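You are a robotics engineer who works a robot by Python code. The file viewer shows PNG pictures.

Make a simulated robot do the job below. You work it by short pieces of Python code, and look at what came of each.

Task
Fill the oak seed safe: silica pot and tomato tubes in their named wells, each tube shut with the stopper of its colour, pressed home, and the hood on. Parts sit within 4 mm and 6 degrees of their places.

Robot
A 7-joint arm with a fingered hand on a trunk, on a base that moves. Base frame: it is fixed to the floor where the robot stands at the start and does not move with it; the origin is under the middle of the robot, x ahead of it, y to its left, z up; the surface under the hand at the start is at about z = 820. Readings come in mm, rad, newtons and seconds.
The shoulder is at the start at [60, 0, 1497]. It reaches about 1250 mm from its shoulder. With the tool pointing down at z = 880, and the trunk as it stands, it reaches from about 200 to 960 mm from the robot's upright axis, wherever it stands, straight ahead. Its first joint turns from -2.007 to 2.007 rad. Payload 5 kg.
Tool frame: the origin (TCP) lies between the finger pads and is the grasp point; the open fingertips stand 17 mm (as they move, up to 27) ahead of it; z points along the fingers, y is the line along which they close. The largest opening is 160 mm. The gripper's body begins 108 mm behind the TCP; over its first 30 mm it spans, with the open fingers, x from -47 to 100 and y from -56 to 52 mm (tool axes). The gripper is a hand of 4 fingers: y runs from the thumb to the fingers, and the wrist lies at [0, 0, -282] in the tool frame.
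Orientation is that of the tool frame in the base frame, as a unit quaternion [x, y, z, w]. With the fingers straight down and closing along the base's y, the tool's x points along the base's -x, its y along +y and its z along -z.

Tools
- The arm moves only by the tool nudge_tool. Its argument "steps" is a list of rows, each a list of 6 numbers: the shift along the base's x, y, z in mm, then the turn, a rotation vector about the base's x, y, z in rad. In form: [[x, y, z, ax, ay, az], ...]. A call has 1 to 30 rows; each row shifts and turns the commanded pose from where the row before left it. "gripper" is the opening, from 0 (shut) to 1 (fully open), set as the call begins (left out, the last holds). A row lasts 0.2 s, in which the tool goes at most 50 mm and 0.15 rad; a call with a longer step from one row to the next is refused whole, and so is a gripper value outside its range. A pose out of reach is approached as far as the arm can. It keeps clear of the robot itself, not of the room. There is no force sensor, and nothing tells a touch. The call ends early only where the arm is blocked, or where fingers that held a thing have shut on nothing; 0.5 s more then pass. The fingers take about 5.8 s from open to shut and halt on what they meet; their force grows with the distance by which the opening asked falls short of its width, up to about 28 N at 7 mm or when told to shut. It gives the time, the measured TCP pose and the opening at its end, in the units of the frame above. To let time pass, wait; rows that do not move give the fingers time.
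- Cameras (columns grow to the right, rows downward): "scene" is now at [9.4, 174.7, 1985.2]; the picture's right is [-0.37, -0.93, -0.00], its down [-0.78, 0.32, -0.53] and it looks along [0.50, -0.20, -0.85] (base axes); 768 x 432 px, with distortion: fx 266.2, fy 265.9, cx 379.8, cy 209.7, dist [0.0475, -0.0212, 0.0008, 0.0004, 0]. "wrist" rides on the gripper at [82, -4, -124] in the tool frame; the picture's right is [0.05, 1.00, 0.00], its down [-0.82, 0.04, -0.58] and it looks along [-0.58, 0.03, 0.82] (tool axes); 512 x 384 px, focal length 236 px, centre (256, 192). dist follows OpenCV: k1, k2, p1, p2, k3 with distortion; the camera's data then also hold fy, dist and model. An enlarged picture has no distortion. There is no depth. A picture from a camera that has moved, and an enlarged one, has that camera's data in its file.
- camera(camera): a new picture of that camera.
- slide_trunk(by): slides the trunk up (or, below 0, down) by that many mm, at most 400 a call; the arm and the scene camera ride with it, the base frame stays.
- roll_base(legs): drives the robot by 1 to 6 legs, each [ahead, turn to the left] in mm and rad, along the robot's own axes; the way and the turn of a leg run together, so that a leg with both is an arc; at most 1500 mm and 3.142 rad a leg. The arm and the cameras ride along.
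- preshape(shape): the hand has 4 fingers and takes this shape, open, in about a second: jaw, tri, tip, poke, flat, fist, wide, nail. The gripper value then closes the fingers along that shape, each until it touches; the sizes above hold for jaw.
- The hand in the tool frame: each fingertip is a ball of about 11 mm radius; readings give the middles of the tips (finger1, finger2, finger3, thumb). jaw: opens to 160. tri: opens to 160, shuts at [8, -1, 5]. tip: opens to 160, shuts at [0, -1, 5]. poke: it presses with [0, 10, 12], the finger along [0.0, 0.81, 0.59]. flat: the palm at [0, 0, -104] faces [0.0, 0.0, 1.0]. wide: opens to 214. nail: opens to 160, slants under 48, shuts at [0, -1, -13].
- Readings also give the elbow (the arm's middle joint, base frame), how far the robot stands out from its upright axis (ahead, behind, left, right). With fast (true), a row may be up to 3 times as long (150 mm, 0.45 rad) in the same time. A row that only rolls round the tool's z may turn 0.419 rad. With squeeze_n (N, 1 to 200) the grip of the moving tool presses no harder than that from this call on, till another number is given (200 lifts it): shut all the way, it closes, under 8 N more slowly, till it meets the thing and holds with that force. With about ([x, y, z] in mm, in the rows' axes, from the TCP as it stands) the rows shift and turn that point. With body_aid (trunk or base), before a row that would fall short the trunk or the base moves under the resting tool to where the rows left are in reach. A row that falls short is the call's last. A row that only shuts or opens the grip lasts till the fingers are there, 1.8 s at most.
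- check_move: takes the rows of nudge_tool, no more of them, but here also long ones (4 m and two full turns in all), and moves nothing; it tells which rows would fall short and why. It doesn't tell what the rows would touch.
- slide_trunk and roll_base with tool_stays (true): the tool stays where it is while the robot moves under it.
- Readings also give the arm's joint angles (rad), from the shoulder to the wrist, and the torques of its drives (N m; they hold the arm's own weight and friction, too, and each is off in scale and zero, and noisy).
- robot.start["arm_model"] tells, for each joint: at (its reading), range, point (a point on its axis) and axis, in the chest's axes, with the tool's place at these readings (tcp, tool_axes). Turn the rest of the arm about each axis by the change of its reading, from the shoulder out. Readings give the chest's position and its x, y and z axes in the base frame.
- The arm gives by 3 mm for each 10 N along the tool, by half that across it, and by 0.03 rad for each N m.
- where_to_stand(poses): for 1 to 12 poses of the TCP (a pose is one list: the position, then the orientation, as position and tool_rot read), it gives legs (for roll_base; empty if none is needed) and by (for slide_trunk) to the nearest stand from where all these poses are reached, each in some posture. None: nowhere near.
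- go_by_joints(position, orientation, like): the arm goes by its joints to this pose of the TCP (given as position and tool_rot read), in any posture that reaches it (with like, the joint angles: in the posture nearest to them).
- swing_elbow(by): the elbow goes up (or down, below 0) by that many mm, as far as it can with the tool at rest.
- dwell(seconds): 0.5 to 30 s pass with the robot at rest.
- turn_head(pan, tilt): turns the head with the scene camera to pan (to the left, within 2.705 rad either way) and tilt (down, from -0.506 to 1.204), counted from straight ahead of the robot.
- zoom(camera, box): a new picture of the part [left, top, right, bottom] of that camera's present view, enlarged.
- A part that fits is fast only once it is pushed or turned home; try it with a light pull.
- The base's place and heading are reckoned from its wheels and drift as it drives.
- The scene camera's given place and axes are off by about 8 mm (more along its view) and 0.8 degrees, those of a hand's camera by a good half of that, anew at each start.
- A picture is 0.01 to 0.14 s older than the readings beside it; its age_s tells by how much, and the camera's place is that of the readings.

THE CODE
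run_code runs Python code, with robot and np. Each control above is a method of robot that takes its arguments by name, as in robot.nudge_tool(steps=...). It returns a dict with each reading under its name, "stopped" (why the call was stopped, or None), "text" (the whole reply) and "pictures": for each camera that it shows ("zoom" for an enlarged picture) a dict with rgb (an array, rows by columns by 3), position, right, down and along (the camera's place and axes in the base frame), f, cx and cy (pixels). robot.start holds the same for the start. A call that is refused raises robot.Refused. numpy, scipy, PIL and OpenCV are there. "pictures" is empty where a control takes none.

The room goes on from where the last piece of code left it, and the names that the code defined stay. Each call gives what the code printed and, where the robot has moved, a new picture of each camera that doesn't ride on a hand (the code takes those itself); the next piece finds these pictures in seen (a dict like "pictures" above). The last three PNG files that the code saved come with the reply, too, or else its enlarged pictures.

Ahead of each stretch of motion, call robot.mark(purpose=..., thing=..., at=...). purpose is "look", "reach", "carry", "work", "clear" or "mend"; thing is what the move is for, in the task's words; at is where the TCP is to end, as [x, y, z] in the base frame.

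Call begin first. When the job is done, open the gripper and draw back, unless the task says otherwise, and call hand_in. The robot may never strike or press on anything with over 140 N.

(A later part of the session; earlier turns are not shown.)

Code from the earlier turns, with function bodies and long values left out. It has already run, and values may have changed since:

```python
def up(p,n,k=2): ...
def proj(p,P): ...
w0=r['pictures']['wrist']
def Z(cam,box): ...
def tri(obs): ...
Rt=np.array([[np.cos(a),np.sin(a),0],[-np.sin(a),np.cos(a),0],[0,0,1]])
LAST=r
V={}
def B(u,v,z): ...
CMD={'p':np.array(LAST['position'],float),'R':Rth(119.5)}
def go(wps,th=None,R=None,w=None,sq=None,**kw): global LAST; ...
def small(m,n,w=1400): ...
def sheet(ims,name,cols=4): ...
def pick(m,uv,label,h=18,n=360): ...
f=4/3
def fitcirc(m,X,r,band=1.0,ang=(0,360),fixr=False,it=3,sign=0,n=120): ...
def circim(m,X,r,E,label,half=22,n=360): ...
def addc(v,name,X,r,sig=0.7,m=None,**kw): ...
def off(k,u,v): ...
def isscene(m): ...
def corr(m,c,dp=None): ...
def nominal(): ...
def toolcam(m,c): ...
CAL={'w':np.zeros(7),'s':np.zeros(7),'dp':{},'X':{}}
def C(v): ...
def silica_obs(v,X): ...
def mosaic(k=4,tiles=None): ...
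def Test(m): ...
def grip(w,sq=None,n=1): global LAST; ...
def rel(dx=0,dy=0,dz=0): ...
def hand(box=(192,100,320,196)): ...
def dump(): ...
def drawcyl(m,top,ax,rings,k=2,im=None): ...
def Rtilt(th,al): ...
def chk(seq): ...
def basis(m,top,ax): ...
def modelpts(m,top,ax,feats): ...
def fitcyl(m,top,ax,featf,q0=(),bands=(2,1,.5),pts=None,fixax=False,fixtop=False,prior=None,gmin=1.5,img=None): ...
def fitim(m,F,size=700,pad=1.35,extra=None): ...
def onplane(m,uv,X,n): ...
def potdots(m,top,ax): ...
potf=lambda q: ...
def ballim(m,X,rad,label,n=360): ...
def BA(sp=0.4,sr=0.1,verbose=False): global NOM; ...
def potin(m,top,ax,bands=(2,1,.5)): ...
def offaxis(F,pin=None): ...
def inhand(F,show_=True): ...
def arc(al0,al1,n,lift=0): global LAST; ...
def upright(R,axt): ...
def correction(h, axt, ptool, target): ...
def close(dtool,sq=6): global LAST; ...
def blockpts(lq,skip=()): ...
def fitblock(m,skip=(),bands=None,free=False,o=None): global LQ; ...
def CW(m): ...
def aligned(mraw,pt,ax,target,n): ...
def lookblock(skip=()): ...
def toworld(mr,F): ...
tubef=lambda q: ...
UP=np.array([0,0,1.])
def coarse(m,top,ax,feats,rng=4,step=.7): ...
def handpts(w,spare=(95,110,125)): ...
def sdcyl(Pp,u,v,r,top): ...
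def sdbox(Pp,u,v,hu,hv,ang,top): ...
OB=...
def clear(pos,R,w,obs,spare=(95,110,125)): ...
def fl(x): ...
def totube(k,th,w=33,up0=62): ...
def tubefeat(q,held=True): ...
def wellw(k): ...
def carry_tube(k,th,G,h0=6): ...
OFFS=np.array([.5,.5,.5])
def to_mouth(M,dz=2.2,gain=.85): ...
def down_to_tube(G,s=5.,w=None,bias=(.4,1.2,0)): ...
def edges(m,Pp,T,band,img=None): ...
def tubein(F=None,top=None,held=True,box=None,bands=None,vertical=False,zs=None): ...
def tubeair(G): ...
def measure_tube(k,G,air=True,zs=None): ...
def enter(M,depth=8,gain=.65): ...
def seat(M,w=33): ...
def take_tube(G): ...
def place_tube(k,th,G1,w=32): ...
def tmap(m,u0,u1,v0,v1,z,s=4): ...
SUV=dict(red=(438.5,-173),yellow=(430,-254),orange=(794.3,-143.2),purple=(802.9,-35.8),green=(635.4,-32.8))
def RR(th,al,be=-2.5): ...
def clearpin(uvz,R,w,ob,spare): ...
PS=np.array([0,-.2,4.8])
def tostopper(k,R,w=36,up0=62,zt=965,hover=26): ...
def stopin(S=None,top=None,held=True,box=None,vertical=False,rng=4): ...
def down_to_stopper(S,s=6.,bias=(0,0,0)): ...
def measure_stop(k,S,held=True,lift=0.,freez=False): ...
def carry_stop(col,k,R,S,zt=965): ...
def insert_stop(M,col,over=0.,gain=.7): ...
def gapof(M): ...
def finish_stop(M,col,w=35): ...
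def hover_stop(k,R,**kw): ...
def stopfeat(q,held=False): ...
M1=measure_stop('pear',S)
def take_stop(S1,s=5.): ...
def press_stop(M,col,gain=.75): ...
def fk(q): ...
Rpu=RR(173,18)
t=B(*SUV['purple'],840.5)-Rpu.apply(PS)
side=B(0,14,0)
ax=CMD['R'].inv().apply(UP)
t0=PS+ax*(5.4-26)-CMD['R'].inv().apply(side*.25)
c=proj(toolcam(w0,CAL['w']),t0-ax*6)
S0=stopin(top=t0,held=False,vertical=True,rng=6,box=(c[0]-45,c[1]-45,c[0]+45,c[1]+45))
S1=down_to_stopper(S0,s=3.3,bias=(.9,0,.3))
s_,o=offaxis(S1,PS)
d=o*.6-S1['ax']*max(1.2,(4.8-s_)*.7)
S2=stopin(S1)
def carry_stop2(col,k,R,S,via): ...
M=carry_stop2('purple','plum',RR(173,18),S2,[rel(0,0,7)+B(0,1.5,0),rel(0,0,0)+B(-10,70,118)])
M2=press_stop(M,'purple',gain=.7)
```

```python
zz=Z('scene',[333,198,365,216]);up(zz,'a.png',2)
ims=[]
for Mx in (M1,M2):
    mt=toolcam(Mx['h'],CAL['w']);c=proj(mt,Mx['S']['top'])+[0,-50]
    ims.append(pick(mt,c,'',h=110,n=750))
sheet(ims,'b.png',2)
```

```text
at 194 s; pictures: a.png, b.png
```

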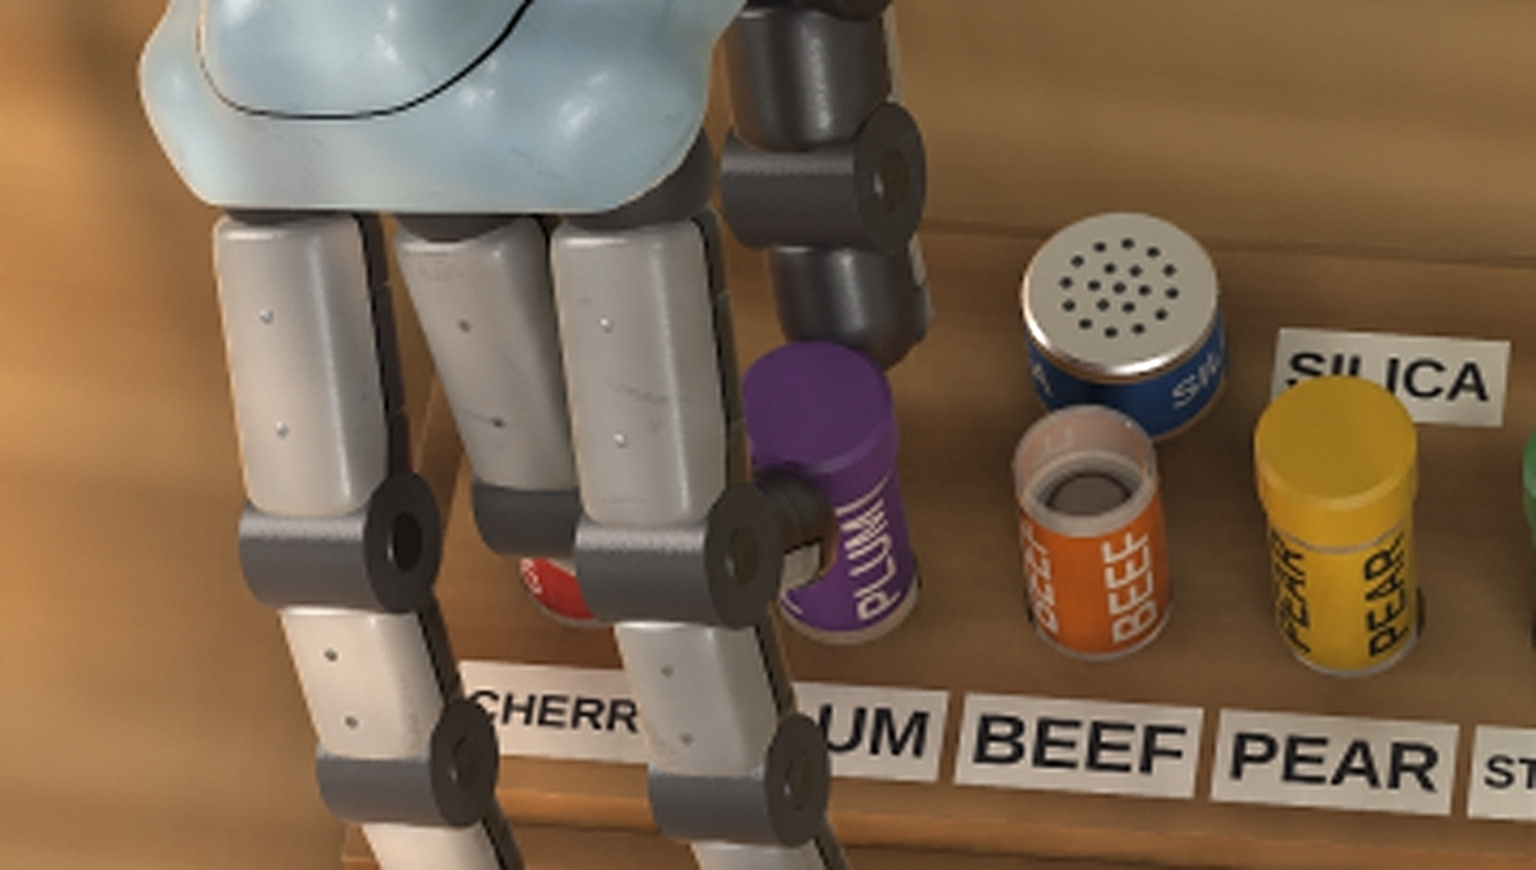

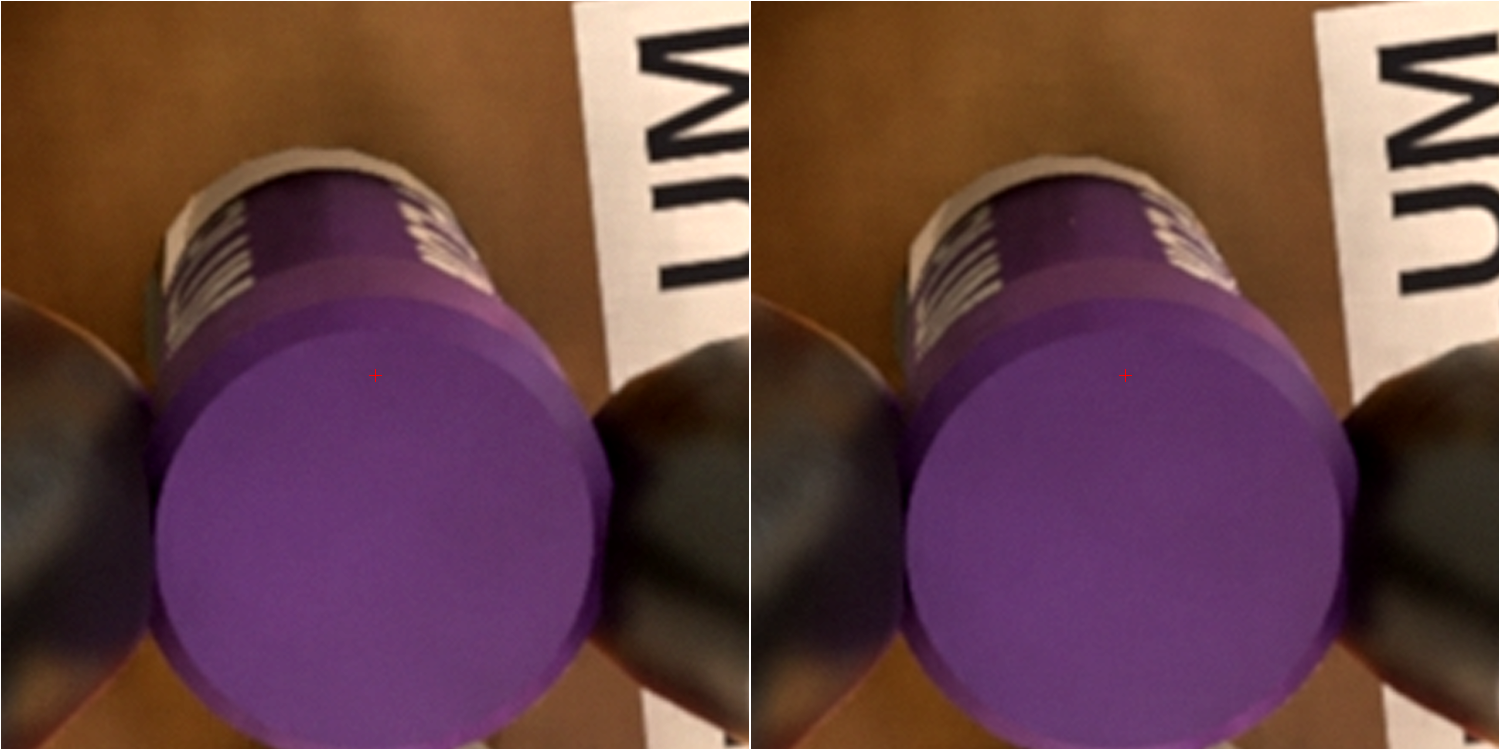

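```python
M3=finish_stop(M2,'purple',w=34)
_hp=handpts
def handpts(w,spare=(95,110,125)): return np.r_[_hp(w,spare),[[0,0,-282,68]]]
OB.pop('purple');ob={a:b for a,b in OB.items() if a not in('orange','tray')};out=[]
for th in range(76,126,2):
    for al in (0,3,5,6):
        for be in (-2.5,-5):
            a=clearpin([*SUV['orange'],841],RR(th,al,be),34,ob,(124,120));b_=clearpin([*SUV['orange'],841],RR(th,al,be),23,ob,(120,114,108));out.append((min(a[0],b_[0]+.5),th,al,be,a,b_))
out.sort(reverse=True);print(*out[:14],sep='\n');M3['im'].save('a.png')
```

```text
t 194.4 pos [707.3, 48.9, 915.7] err [-1.66  1.07  0.82] roterr(deg) [-0.1, 0.1, 0.18] w 22.9 stop None
  tips [[29.1, 94.6, 3.7], [0.1, 20.4, 5.4], [-30.0, 95.1, 4.6], [-0.5, -22.9, 3.3]] tq [1.12, -43.47, 11.82, -3.89, 0.2, 0.62, 0.1]
t 195.9 pos [707.2, 48.8, 915.8] err [-1.76  0.97  0.92] roterr(deg) [-0.1, 0.1, 0.18] w 32.6 stop None
  tips [[30.3, 118.0, -9.4], [0.0, 27.3, 6.5], [-30.1, 120.2, -10.6], [-0.4, -29.7, 3.8]] tq [1.92, -42.73, 11.24, -3.11, 0.18, 0.64, 0.31]
  block [687.87   5.96 858.23] rot [0.22 0.1  0.03] inl 172 / 216 med 0.03
  stopper in tool: top [ 2.07 -1.37  0.64] tilt(world) [ 0.05 -0.39] inl 0.99 [0.0, 0.2, 0.3, 0.5, 0.2, 0.2] s 4.57 off [ 0.65 -1.29  0.18]
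  tube-well [ 0.86  0.07 -0.  ] 0.9 => plug-rim [  0.02   0.07 -10.58] cap-label [-0.01  0.09 16.67] tilt [-0.08  0.03] cap over deck 56.36
  cap top over label [21.57] tilt(world) [-0.13 -0.93] 0.88 [0.3, 0.3, 0.7, 0.2, 0.2, 0.4, 0.5, 0.2]
(7.9, 78, 5, -2.5, (7.9, 'rack'), (7.4, 'rimF'))
(7.7, 80, 5, -2.5, (7.7, 'rack'), (7.6, 'rimF'))
(7.7, 80, 3, -2.5, (7.7, 'rack'), (8.2, 'table'))
(7.6, 80, 6, -2.5, (7.7, 'rack'), (7.1, 'rimF'))
(7.5, 100, 5, -2.5, (7.5, 'rack'), (7.6, 'rack'))
(7.5, 82, 6, -2.5, (7.5, 'rack'), (7.0, 'rack'))
(7.5, 82, 5, -2.5, (7.5, 'rack'), (7.2, 'rack'))
(7.5, 82, 3, -2.5, (7.5, 'rack'), (7.6, 'rack'))
(7.5, 82, 0, -2.5, (7.5, 'rack'), (8.2, 'table'))
(7.4, 98, 5, -2.5, (7.4, 'rack'), (8.2, 'table'))
(7.4, 98, 3, -2.5, (7.4, 'rack'), (7.9, 'rack'))
(7.4, 98, 0, -2.5, (7.5, 'rack'), (6.9, 'rack'))
(7.4, 84, 6, -2.5, (7.4, 'rack'), (7.0, 'rack'))
(7.4, 84, 5, -2.5, (7.4, 'rack'), (7.2, 'rack'))
at 196 s; pictures: scene, a.png
```

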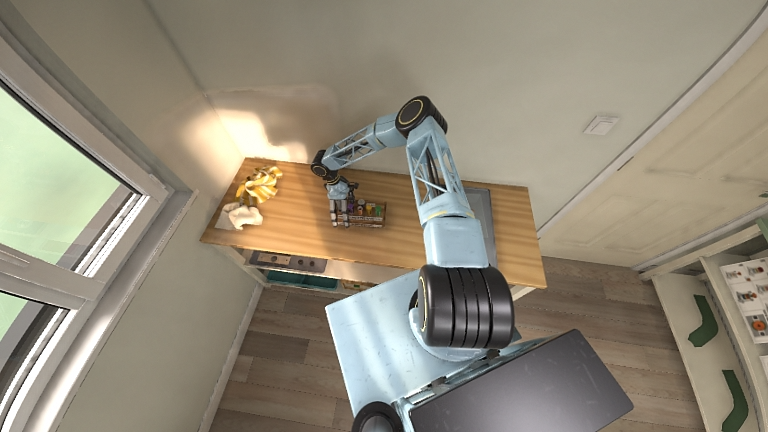

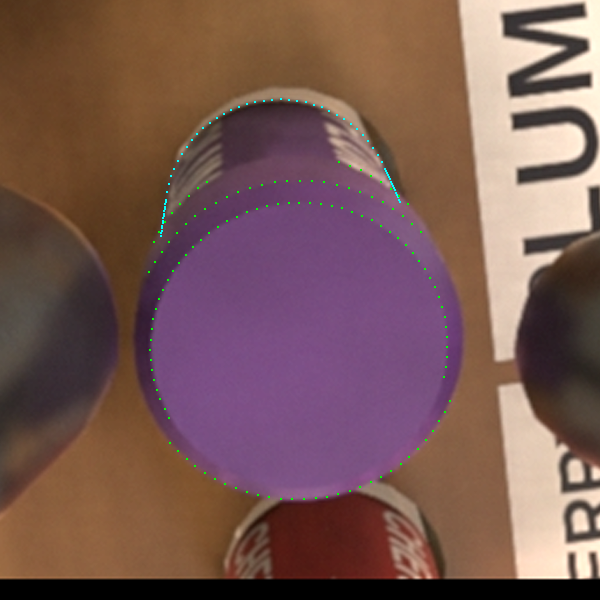

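```python
print(clearpin([*SUV['orange'],841],RR(96,0),34,ob,(124,120)),clearpin([*SUV['orange'],841],RR(96,0),23,ob,(120,110)))
S0=hover_stop('orange',RR(96,0),zt=980)
V['o1']=mosaic();small(V['o1'],'b.png',1200)
S1=down_to_stopper(S0,s=4,bias=(0,1,0));sheet([S0['im'],S1['im']],'a.png',2)
```

```text
(7.3, 'rack') (8.2, 'table')
t 200.4 pos [617.8, -513.9, 872.1] err [-3.    1.88  0.8 ] roterr(deg) [0.06, -0.07, -0.29] w 32.7 stop None
  tips [[30.0, 125.8, -14.9], [0.0, 27.3, 6.5], [-30.2, 124.6, -14.7], [-0.4, -29.7, 3.8]] tq [0.89, -45.88, 9.98, -4.55, -0.03, -0.11, 0.24]
  stopper in tool: top [-3.59 -0.27 23.91] tilt(world) [-0. -0.] inl 0.97 [0.2, 0.3, 0.3, 0.0, 0.2, 0.3] s -19.1 off [-3.59  0.76  0.03]
[ 621.38 -516.16  847.25] [ 620.81 -515.77  845.9 ]
t 201.7 pos [623.4, -515.9, 849.7] err [-0.6   1.52  1.54] roterr(deg) [0.06, -0.07, -0.15] w 32.7 stop None
  tips [[30.0, 125.8, -14.9], [0.0, 27.3, 6.5], [-30.2, 124.6, -14.7], [-0.4, -29.7, 3.8]] tq [1.11, -46.52, 9.81, -5.04, 0.15, -0.1, 0.2]
  stopper in tool: top [ 1.88 -0.46  2.86] tilt(world) [-0. -0.] inl 0.96 [0.2, 0.2, 0.2, 0.0, 0.3, 0.1] s 1.93 off [ 1.88 -0.35 -0.02]
at 202 s; pictures: scene, b.png, a.png
```

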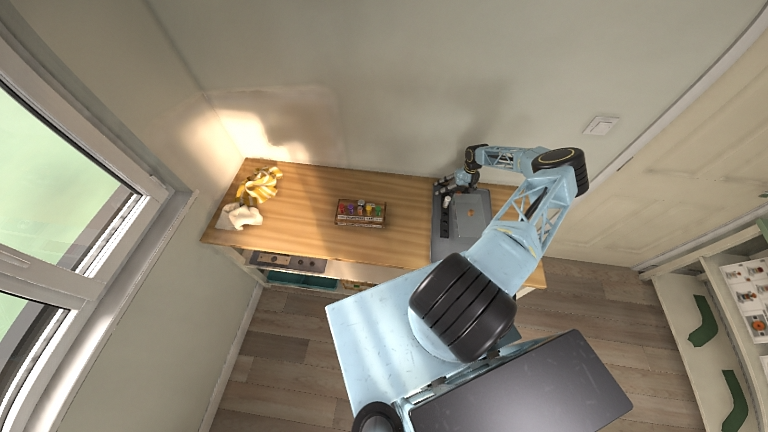

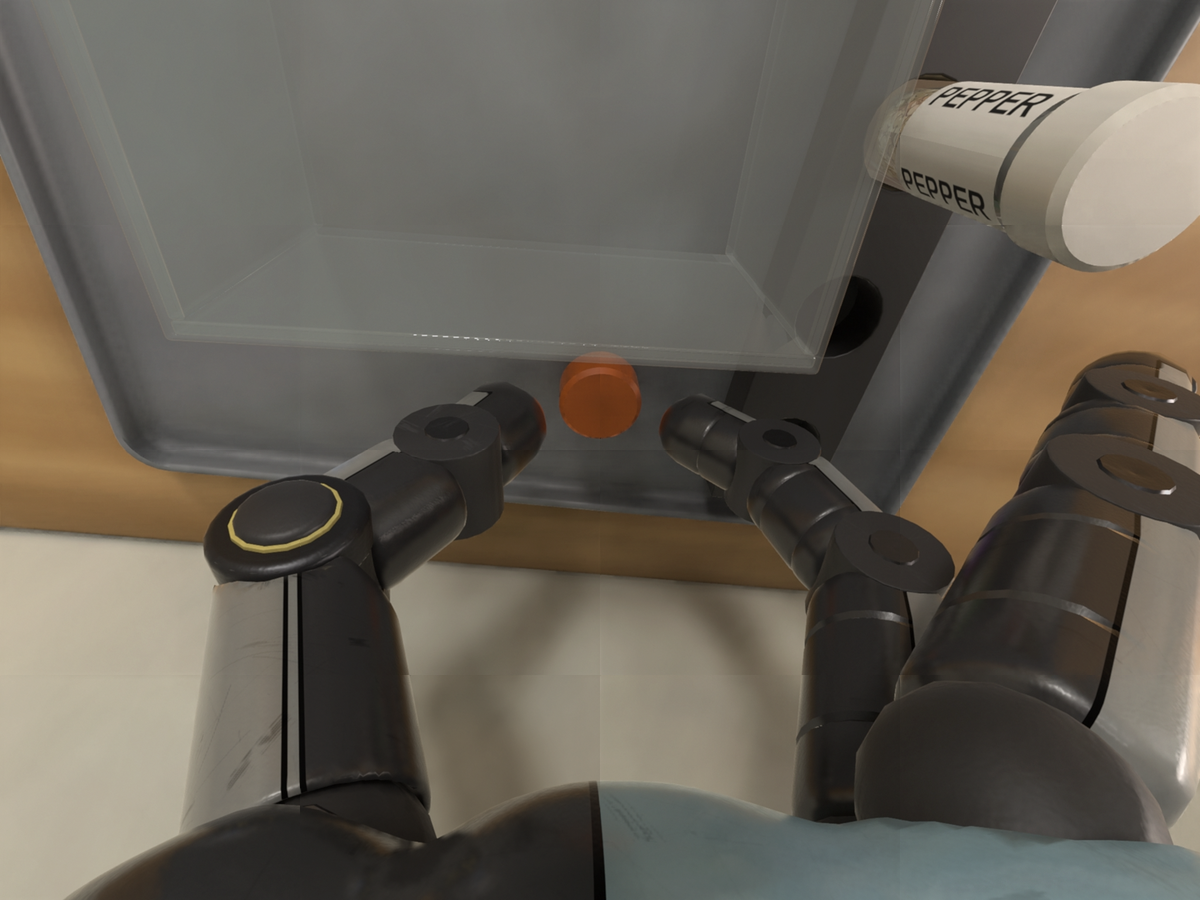

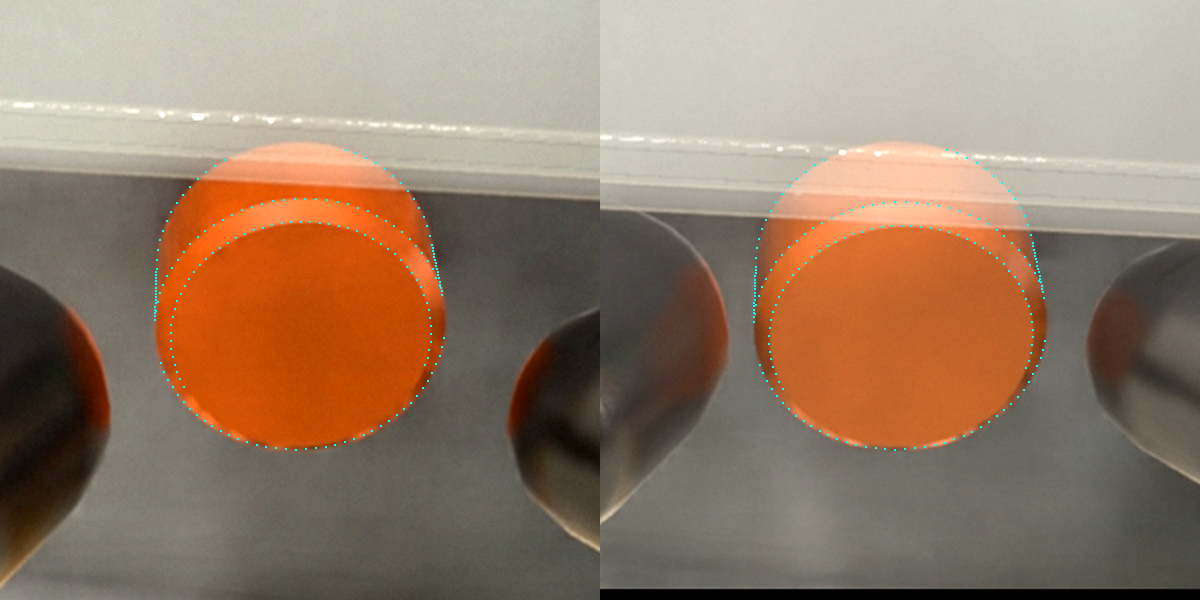

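```python
s_,o=offaxis(S1,PS)
close(o*.6-S1['ax']*(5.2-s_)*.75);S2=stopin(S1);S2['im'].save('a.png')
assert S2['inl']>.7 and abs(offaxis(S2,PS)[1][0])<1.5 and offaxis(S2,PS)[0]>3.5 and 21<LAST['gripper_width']<27
M=carry_stop('orange','beef',RR(160,0),S2,zt=972);M['im'].save('a.png')
M2=press_stop(M,'orange',gain=.7)
```

```text
t 202.8 pos [621.4, -516.7, 846.5] err [-1.48  0.46  0.79] roterr(deg) [-0.05, -0.05, -0.15] w 25.6 stop None
  tips [[30.6, 118.8, -10.4], [-0.3, 20.7, 5.3], [-30.4, 118.0, -8.8], [0.0, -25.4, 4.7]] tq [0.62, -46.32, 11.09, -5.27, 0.05, -0.09, 0.29]
  stopper in tool: top [ 0.87 -0.24 -0.79] tilt(world) [-0.62 -0.67] inl 0.95 [0.0, 0.2, 0.3, 0.1, 0.2] s 5.59 off [ 0.84 -0.2  -0.  ]
t 207.6 pos [686.1, 8.9, 930.4] err [-2.83  0.85  0.42] roterr(deg) [-0.11, 0.15, 0.26] w 24.9 stop None
  tips [[30.1, 93.5, 5.6], [-0.3, 20.7, 5.3], [-30.7, 95.1, 4.2], [0.0, -25.4, 4.7]] tq [1.28, -40.47, 12.27, -2.23, -0.02, -0.04, 0.25]
  block [686.77   7.22 857.9 ] rot [0.14 0.11 0.04] inl 158 / 216 med 0.02
  stopper in tool: top [ 0.94 -0.15 -0.75] tilt(world) [ 0.3  -0.53] inl 0.99 [0.0, 0.2, 0.2, 0.1, 0.0] s 5.56 off [ 0.9  -0.05  0.01]
  tube-well [-0.08 -0.6  -0.  ] 0.97 => plug-rim [-0.79  1.61  5.07] cap-label [-0.67  1.54 32.32] tilt [ 0.29 -0.16] cap over deck 72.01
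t 209.3 pos [688.3, 7.5, 916.7] err [-1.1   0.52  1.94] roterr(deg) [-0.12, -0.31, 0.11] w 24.9 stop None
  tips [[30.1, 93.5, 5.6], [-0.3, 20.7, 5.3], [-30.7, 95.1, 4.2], [0.0, -25.4, 4.7]] tq [1.85, -40.8, 12.44, -1.4, -0.1, -0.18, 0.15]
  block [687.65   5.98 858.33] rot [0.17 0.04 0.06] inl 156 / 216 med 0.02
  stopper in tool: top [ 0.91 -0.15 -0.82] tilt(world) [ 0.16 -0.28] inl 0.99 [0.0, 0.0, 0.2, 0.2, 0.0] s 5.62 off [ 0.88 -0.06  0.  ]
  tube-well [-0.05 -0.36 -0.  ] 0.88 => plug-rim [ 0.22  0.86 -9.39] cap-label [ 0.15  0.88 17.86] tilt [-0.16  0.06] cap over deck 57.56
t 210.6 pos [689.1, 8.3, 914.9] err [-0.3   1.32  4.9 ] roterr(deg) [-0.12, -0.31, 0.11] w 25.6 stop None
  tips [[30.4, 94.4, 3.6], [0.1, 20.9, 5.2], [-30.7, 95.1, 4.2], [0.4, -24.8, 3.2]] tq [0.38, -36.15, 8.88, -1.56, 0.0, -0.02, 0.16]
  block [687.82   6.73 858.91] rot [ 0.18  0.19 -0.03] inl 156 / 216 med 0.02
  stopper in tool: top [ 0.8   0.4  -1.95] tilt(world) [0.1  0.54] inl 0.97 [0.0, 0.0, 0.4, 0.2, 0.1] s 6.76 off [0.82 0.4  0.01]
  tube-well [-0.14  0.13  0.  ] 0.91 => plug-rim [  0.29   0.94 -10.75] cap-label [ 0.2   1.31 16.49] tilt [-0.23  0.88] cap over deck 56.19
  cap top over label [17.42] tilt(world) [0.18 0.88] 0.96 [0.0, 0.2, 0.0, 0.0, 0.2, 0.4, 0.5, 0.2]
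t 211.8 pos [687.4, 8.3, 918.0] err [-2.    1.32 -0.  ] roterr(deg) [-0.16, -0.2, 0.11] w 25.0 stop None
  tips [[30.4, 94.4, 3.6], [0.0, 20.6, 5.5], [-30.7, 95.1, 4.2], [0.4, -24.8, 3.2]] tq [0.62, -39.35, 12.65, -1.62, 0.16, 0.07, 0.17]
  block [688.38   6.63 858.7 ] rot [0.18 0.12 0.06] inl 157 / 216 med 0.03
  stopper in tool: top [ 0.89  0.54 -1.25] tilt(world) [-0.39  0.81] inl 0.99 [0.0, 0.0, 0.3, 0.2, 0.0] s 6.08 off [0.89 0.49 0.02]
  tube-well [-0.22 -0.49 -0.  ] 0.88 => plug-rim [  0.05   0.99 -10.82] cap-label [-0.24  1.47 16.43] tilt [-0.69  1.16] cap over deck 60.12
  cap top over label [17.44] tilt(world) [-0.38  1.06] 0.96 [0.0, 0.2, 0.0, 0.0, 0.3, 0.4, 0.5, 0.3]
at 212 s; pictures: scene, a.png
```

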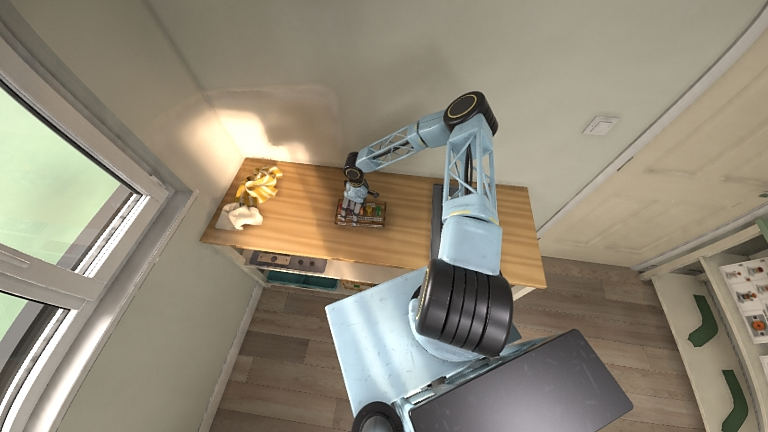

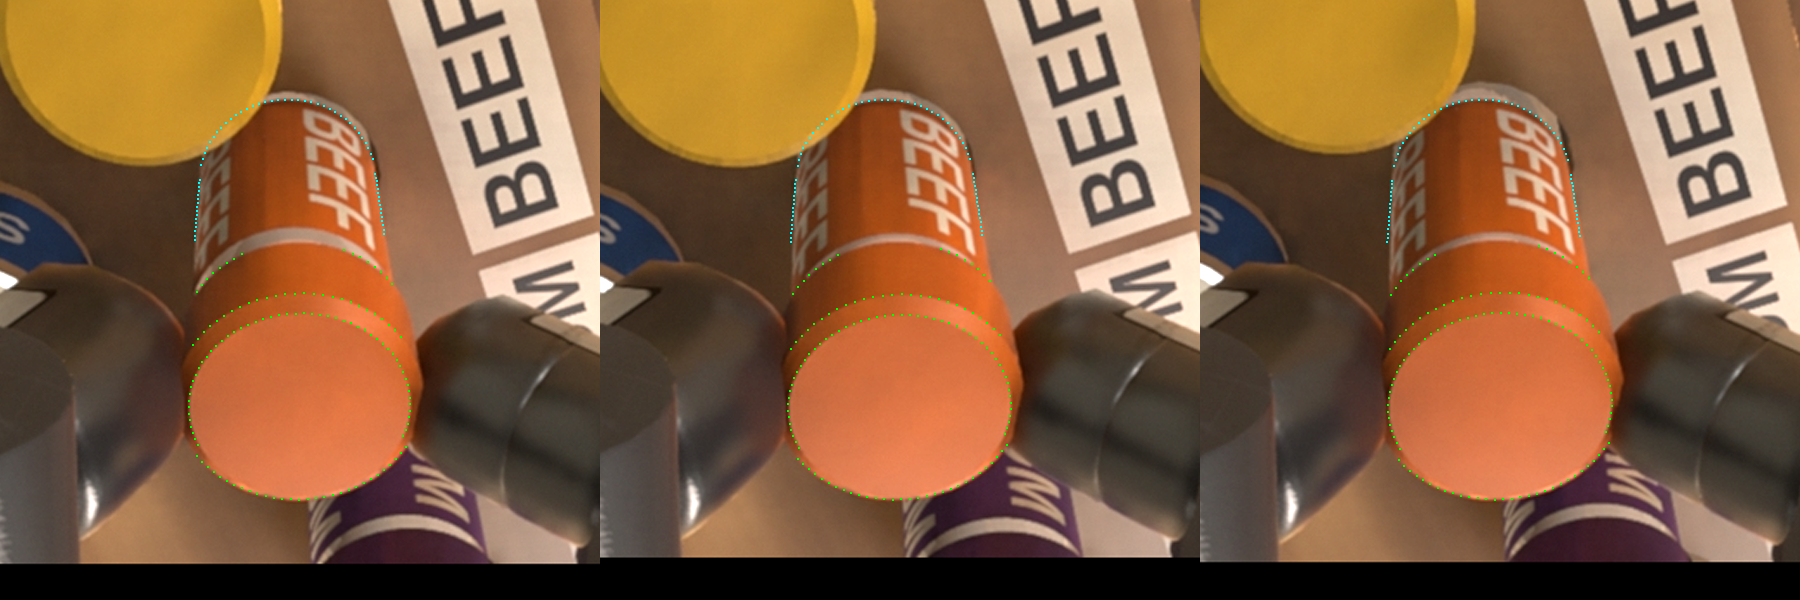

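```python
M3=finish_stop(M2,'orange',w=37)
V['zh']=Z('scene',[425,176,500,218])
m=CW(V['t1']);k0=B(635,-180,924)
kf=lambda q:[('sil',4,q[1]-2,q[0]),('ring',q[1],q[0],-80,80),('ring',1,q[0]-.9,110,250)]
X_,e=tri([(m,107*f,397*f),(C('z5'),963/2,125/2)]);print(Rt@X_,e)
t0=coarse(m,X_,UP,kf([14,24]));d=(t0-m['position']);d/=np.linalg.norm(d)
K=fitcyl(m,t0,UP,kf,[14,24],fixax=True,bands=(2,1,.5),prior=lambda tp,a,q:(tp-t0)@d/.01);print(Rt@K['top'],K['q'],K['inl'])
m5=C('z5');K5=fitcyl(m5,K['top'],UP,kf,K['q'],fixax=True,bands=(2,1,.5),prior=lambda tp,a,q:(tp[2]-K['top'][2])/.01);print(Rt@K5['top'],K5['q'],K5['inl'])
sheet([fitim(m,K,600),fitim(m5,K5,600)],'a.png',2)
for v,pts_ in (('z7',[(233/2,118/2),(1310.8/2,181.8/2),(1272.6/2,677/2),(142.4/2,605/2)]),('m1',[(926*f-1.8,341*f+1)]),('p3',[(370*f,194*f)])):
    mm=C(v);Bk=fitblock(mm)
    for u,w in pts_: print(v,Bk['R'].inv().apply(onplane(mm,np.array([[u,w]]),Bk['o'],Bk['n'])[0]-Bk['o']))
Bk=fitblock(C('z7'));print([proj(C('z7'),Bk['o']+Bk['R'].apply([-46.5,-115,-h_]))*2 for h_ in (8,10,12)])
```

```text
t 212.5 pos [687.5, 7.6, 916.1] err [-1.9   0.62  1.62] roterr(deg) [-0.06, -0.16, 0.11] w 25.0 stop None
  tips [[30.4, 94.4, 3.6], [0.0, 20.6, 5.5], [-30.7, 95.1, 4.2], [0.4, -24.8, 3.2]] tq [1.75, -40.4, 12.81, -1.36, 0.02, -0.13, 0.16]
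t 214.0 pos [687.6, 7.6, 916.3] err [-1.8   0.62  1.82] roterr(deg) [-0.06, -0.16, 0.11] w 36.2 stop None
  tips [[29.9, 117.6, -10.4], [-0.4, 27.7, 5.3], [-29.6, 119.8, -10.9], [-0.6, -31.8, 4.0]] tq [1.5, -40.51, 12.45, -1.09, 0.18, -0.06, 0.17]
  block [687.95   5.64 857.44] rot [0.22 0.13 0.05] inl 164 / 216 med 0.03
  stopper in tool: top [ 1.66 -1.4  -0.92] tilt(world) [ 0.16 -0.58] inl 0.98 [0.2, 0.2, 0.2, 0.5, 0.1, 0.3] s 5.72 off [ 1.61 -1.29 -0.01]
  tube-well [0.18 0.32 0.  ] 0.57 => plug-rim [  0.13  -1.4  -10.49] cap-label [ 0.07 -1.49 16.76] tilt [-0.15 -0.22] cap over deck 56.46
  cap top over label [17.39] tilt(world) [ 0.14 -0.4 ] 0.92 [0.0, 0.3, 0.2, 0.2, 0.2, 0.4, 0.9, 0.3]
[ 638.26 -183.15  917.94] [2.2, 2.2]
[ 640.02 -182.97  919.66] [13.48 24.32] 0.9906542056074766
[ 637.63 -181.17  919.66] [13.05 23.79] 1.0
  block [688.45   7.21 860.96] rot [ 0.1   0.07 -0.05] inl 432 / 432 med 0.01
z7 [ 73.83 115.25   0.  ]
z7 [  74.43 -115.01    0.  ]
z7 [ -46.34 -115.34    0.  ]
z7 [-46.61 114.86   0.  ]
  block [689.45   6.62 859.59] rot [ 0.13 -0.1  -0.05] inl 159 / 432 med 0.24
m1 [  74.18 -115.08    0.  ]
  block [687.94   6.79 858.25] rot [ 0.17  0.13 -0.  ] inl 349 / 432 med 0.03
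p3 [  73.71 -115.06   -0.  ]
  block [688.45   7.21 860.96] rot [ 0.1   0.07 -0.05] inl 432 / 432 med 0.01
[array([1270.61,  697.11]), array([1270.55,  701.96]), array([1270.48,  706.8 ])]
at 214 s; pictures: scene, a.png
```

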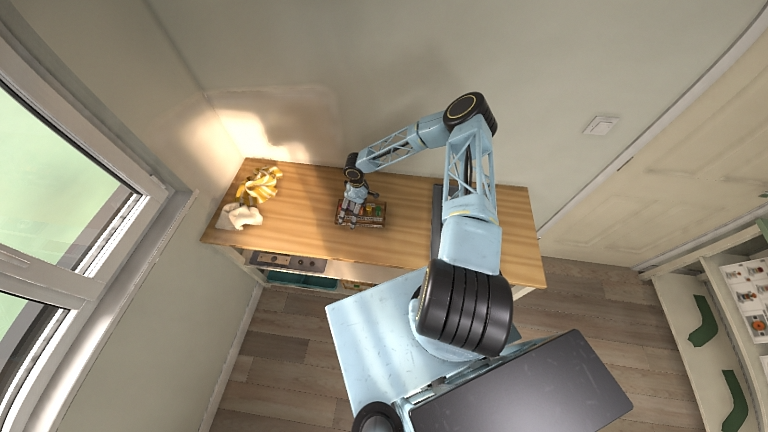

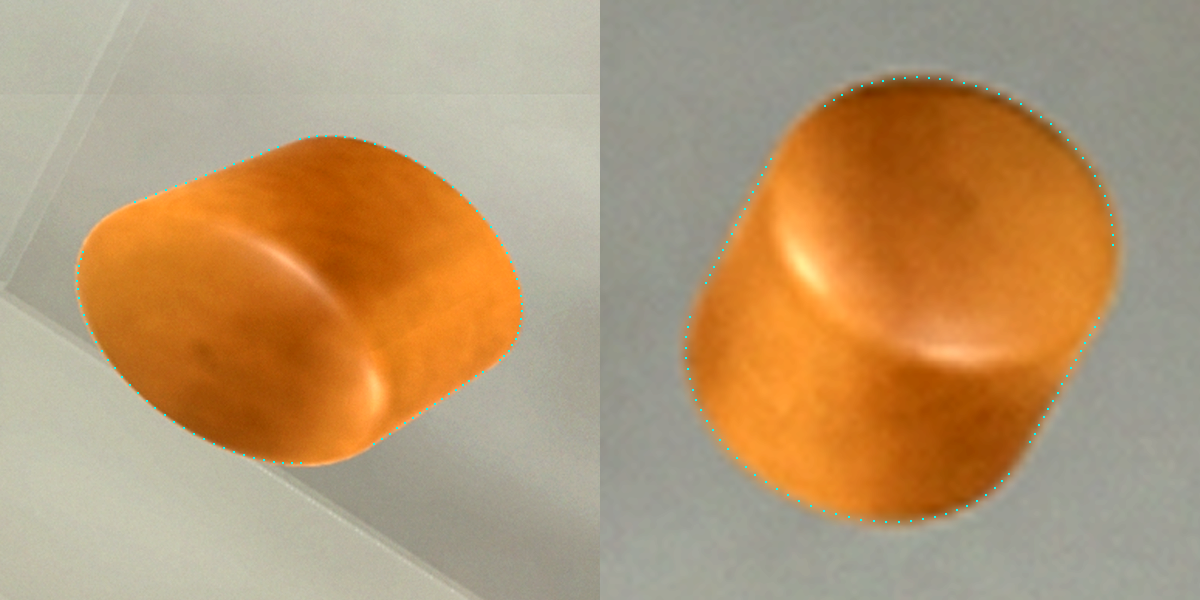

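```python
KQ=[13.0,23.6];Rh=RR(93.95,0);t=B(635.3,-180.3,915.5)-Rh.apply(PS)
robot.mark(purpose='reach',thing='hood',at=fl(t))
go([rel(0,0,62),t+[0,0,62],t+[0,0,27]],R=Rh,rad=[30,25],vmax=42,acc=8,rotspan=(.1,.8))
kfeat=lambda held:[('ring',KQ[1],13,-(55 if held else 80),(55 if held else 80)),('ring',1,12.1,120,240)]+([] if held else [('sil',4,21,13)])
def knobin(t0,held=False,ax=None):
    ax=CMD['R'].inv().apply(UP) if ax is None else ax;c=proj(toolcam(w0,CAL['w']),t0-ax*10);h=hand((c[0]-45,c[1]-45,c[0]+45,c[1]+45));mt=toolcam(h,CAL['w'])
    G=fitcyl(mt,coarse(mt,t0,ax,kfeat(held),rng=6,step=.5),ax,lambda q:kfeat(held),fixax=True,bands=(1.2,.7,.4));s,o=offaxis(G,PS)
    print('  knob',G['top'],round(G['inl'],2),G['res'],'s',s,'off',o,'table',Rt@toworld(h,G)['top']);G.update(im=fitim(mt,G,600,1.8),h=h);return G
K0=knobin(PS+CMD['R'].inv().apply(UP)*(7.5-27))
V['h1']=mosaic();small(V['h1'],'b.png',1536);K0['im'].save('a.png')
V['zs']=Z('scene',[330,194,394,230]);up(V['zs'],'c.png',2)
```

```text
t 218.3 pos [463.2, -469.3, 946.9] err [-0.95  0.47 -0.4 ] roterr(deg) [0.1, 0.07, 0.26] w 36.0 stop None
  tips [[30.2, 124.5, -14.7], [0.2, 28.8, 6.2], [-30.4, 125.5, -15.0], [-0.6, -31.8, 4.0]] tq [0.36, -39.35, 11.29, -2.93, -0.07, -0.11, 0.18]
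  knob [-1.49 -0.83 23.29] 1.0 [0.0, 0.3, 0.1] s -18.5 off [-1.49  0.18  0.01] table [ 634.85 -179.72  922.9 ]
at 218 s; pictures: scene, b.png, a.png, c.png
```

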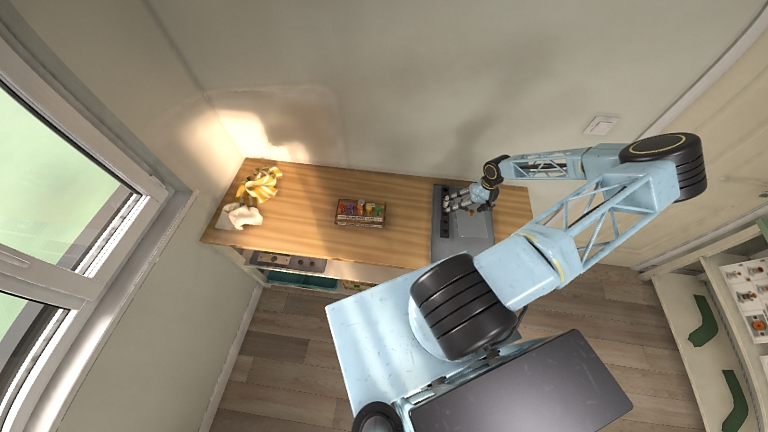

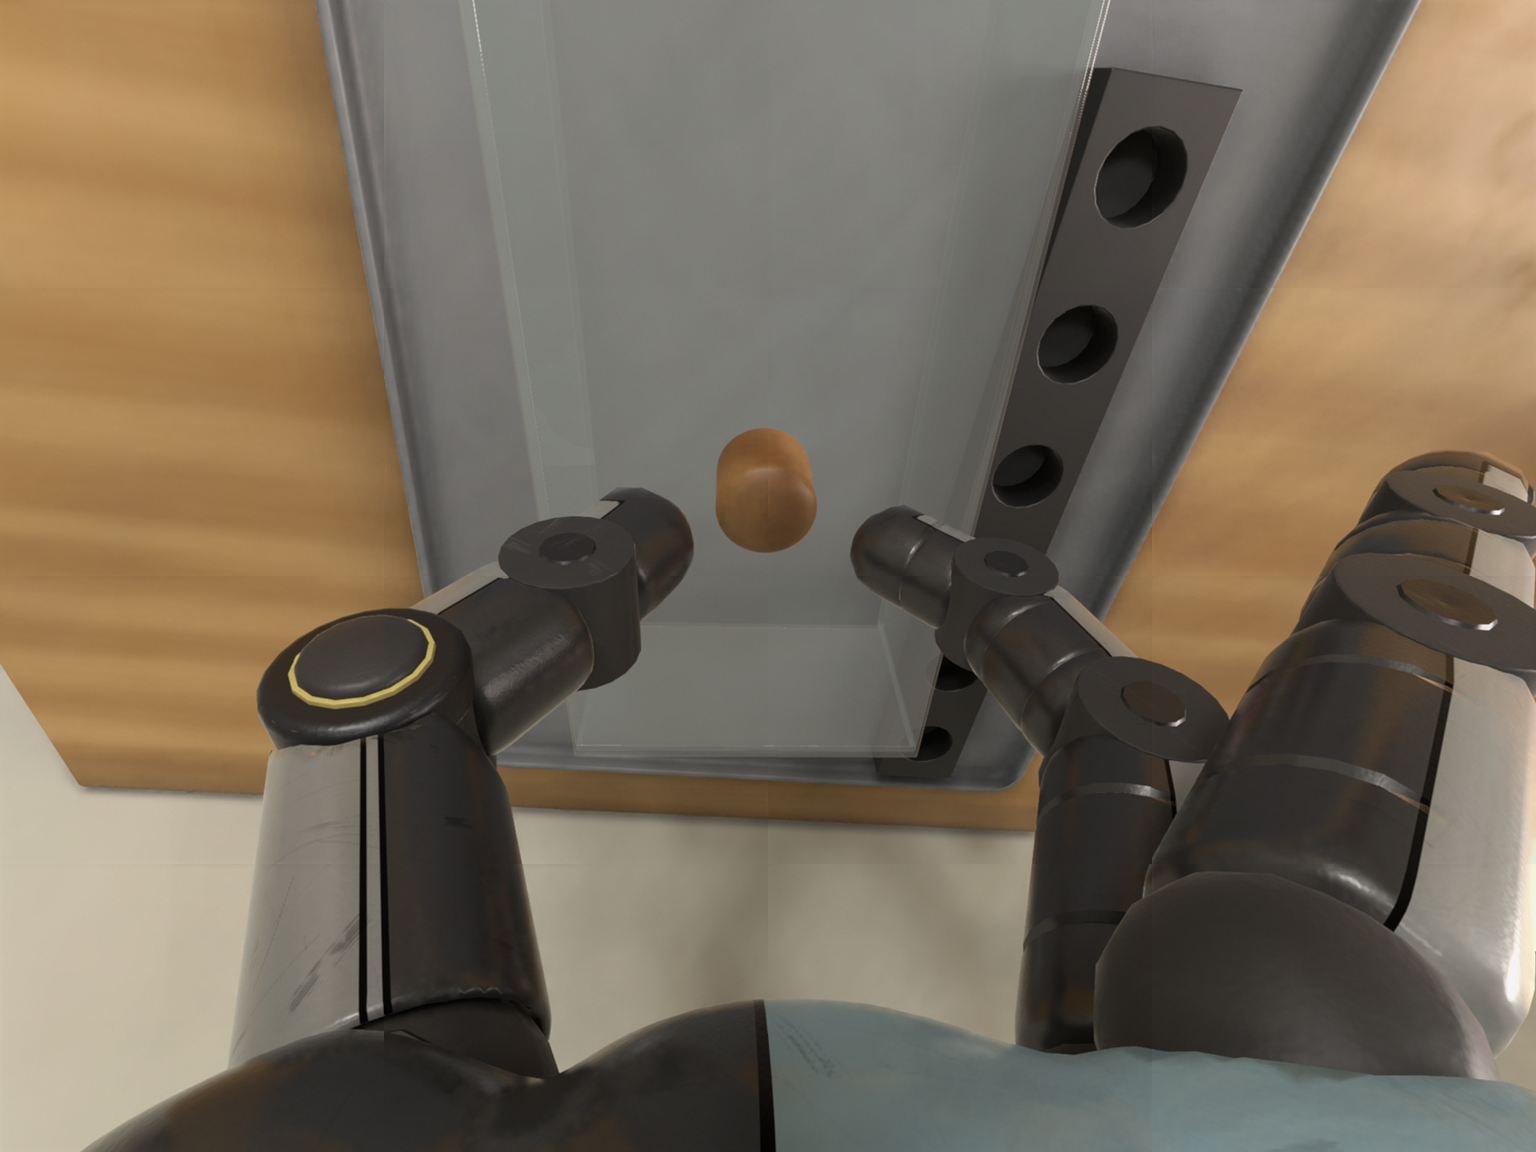

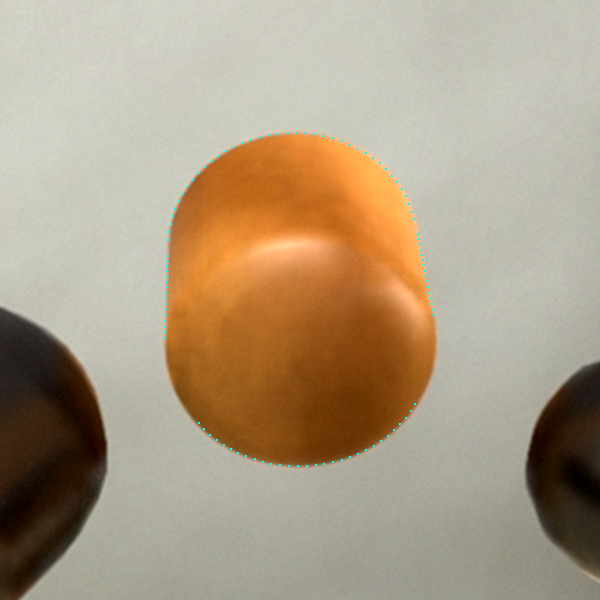

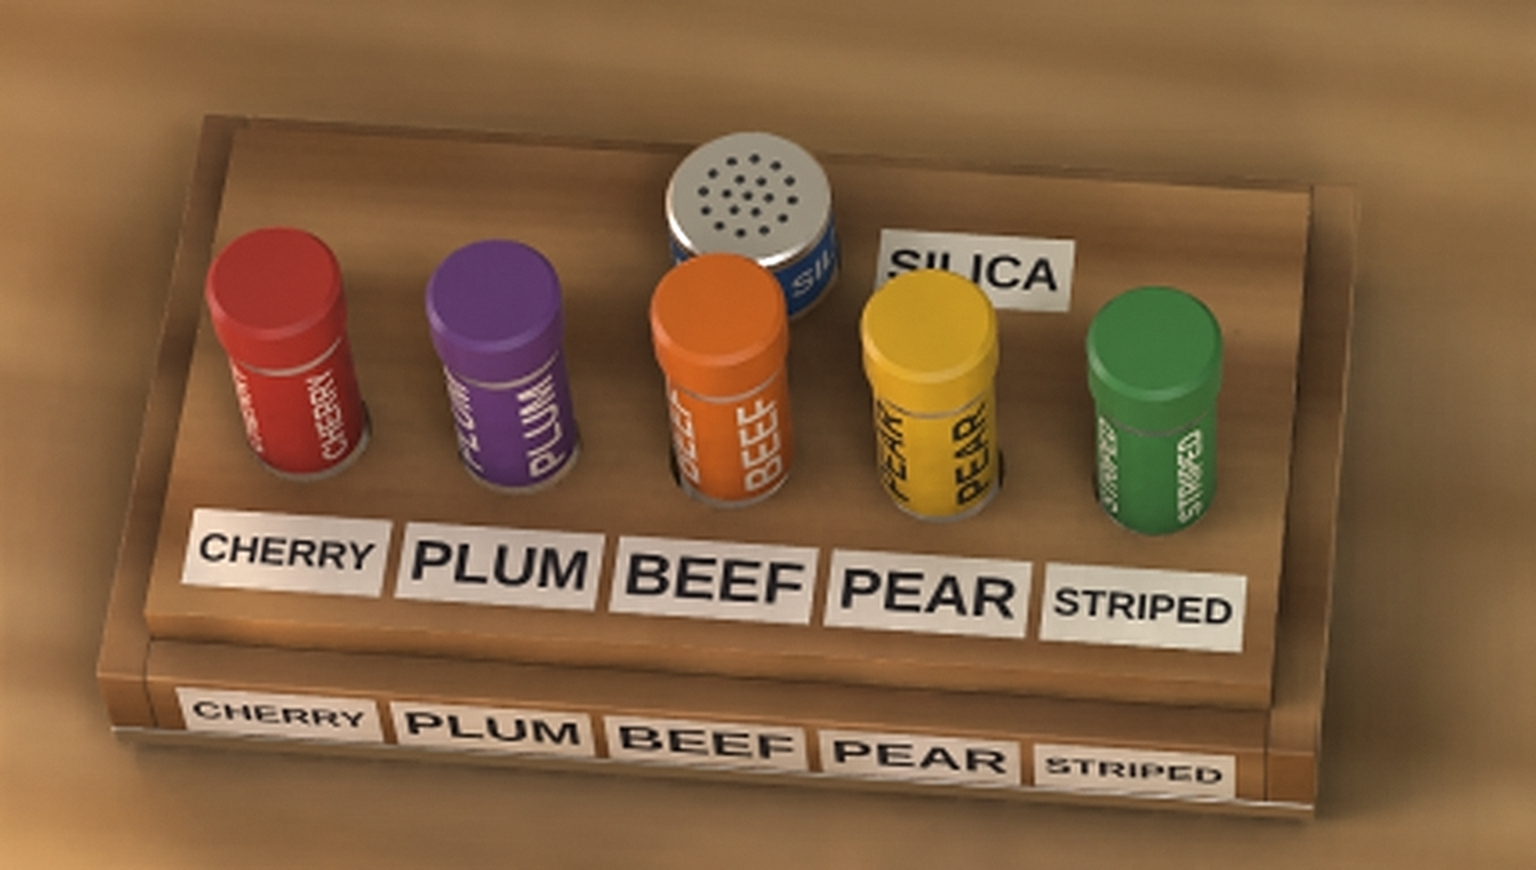

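```python
ax=CMD['R'].inv().apply(UP);q=CMD['p']+CMD['R'].apply(K0['top']-(PS+ax*7)-[-.7,.3,0])
go([q+[0,0,19],q],acc=4,vmax=9,rad=5)
K1=knobin(PS+ax*7);s_,o=offaxis(K1,PS);assert K1['inl']>.8 and abs(o[0])<2.5
close(o*.7-ax*(7.2-s_)*.7,sq=14);K2=knobin(PS+ax*7.5,held=True)
V['h2']=mosaic();small(V['h2'],'a.png',1536)
```

```text
t 219.7 pos [464.4, -469.0, 922.2] err [-0.41  1.22  0.41] roterr(deg) [0.1, 0.07, 0.26] w 36.0 stop None
  tips [[30.2, 124.5, -14.7], [0.2, 28.8, 6.2], [-30.4, 125.5, -15.0], [-0.6, -31.8, 4.0]] tq [0.94, -40.58, 9.94, -3.57, -0.08, -0.19, 0.1]
  knob [ 0.06 -0.12 -0.78] 1.0 [0.0, 0.3, 0.1] s 5.58 off [ 0.06 -0.17 -0.01] table [ 635.77 -180.61  922.69]
t 220.7 pos [463.5, -469.5, 922.2] err [-1.22  0.81  1.54] roterr(deg) [0.1, 0.07, 0.26] w 23.4 stop None
  tips [[30.2, 123.7, -14.4], [-0.3, 20.4, 6.5], [-29.6, 124.2, -14.3], [0.2, -23.8, 4.2]] tq [0.1, -41.0, 11.61, -3.38, -0.03, -0.24, 0.13]
  knob [-0.75  0.6  -2.2 ] 0.98 [0.1, 0.3] s 7.03 off [-0.75  0.49  0.02] table [ 634.26 -180.56  922.34]
at 221 s; pictures: scene, a.png
```

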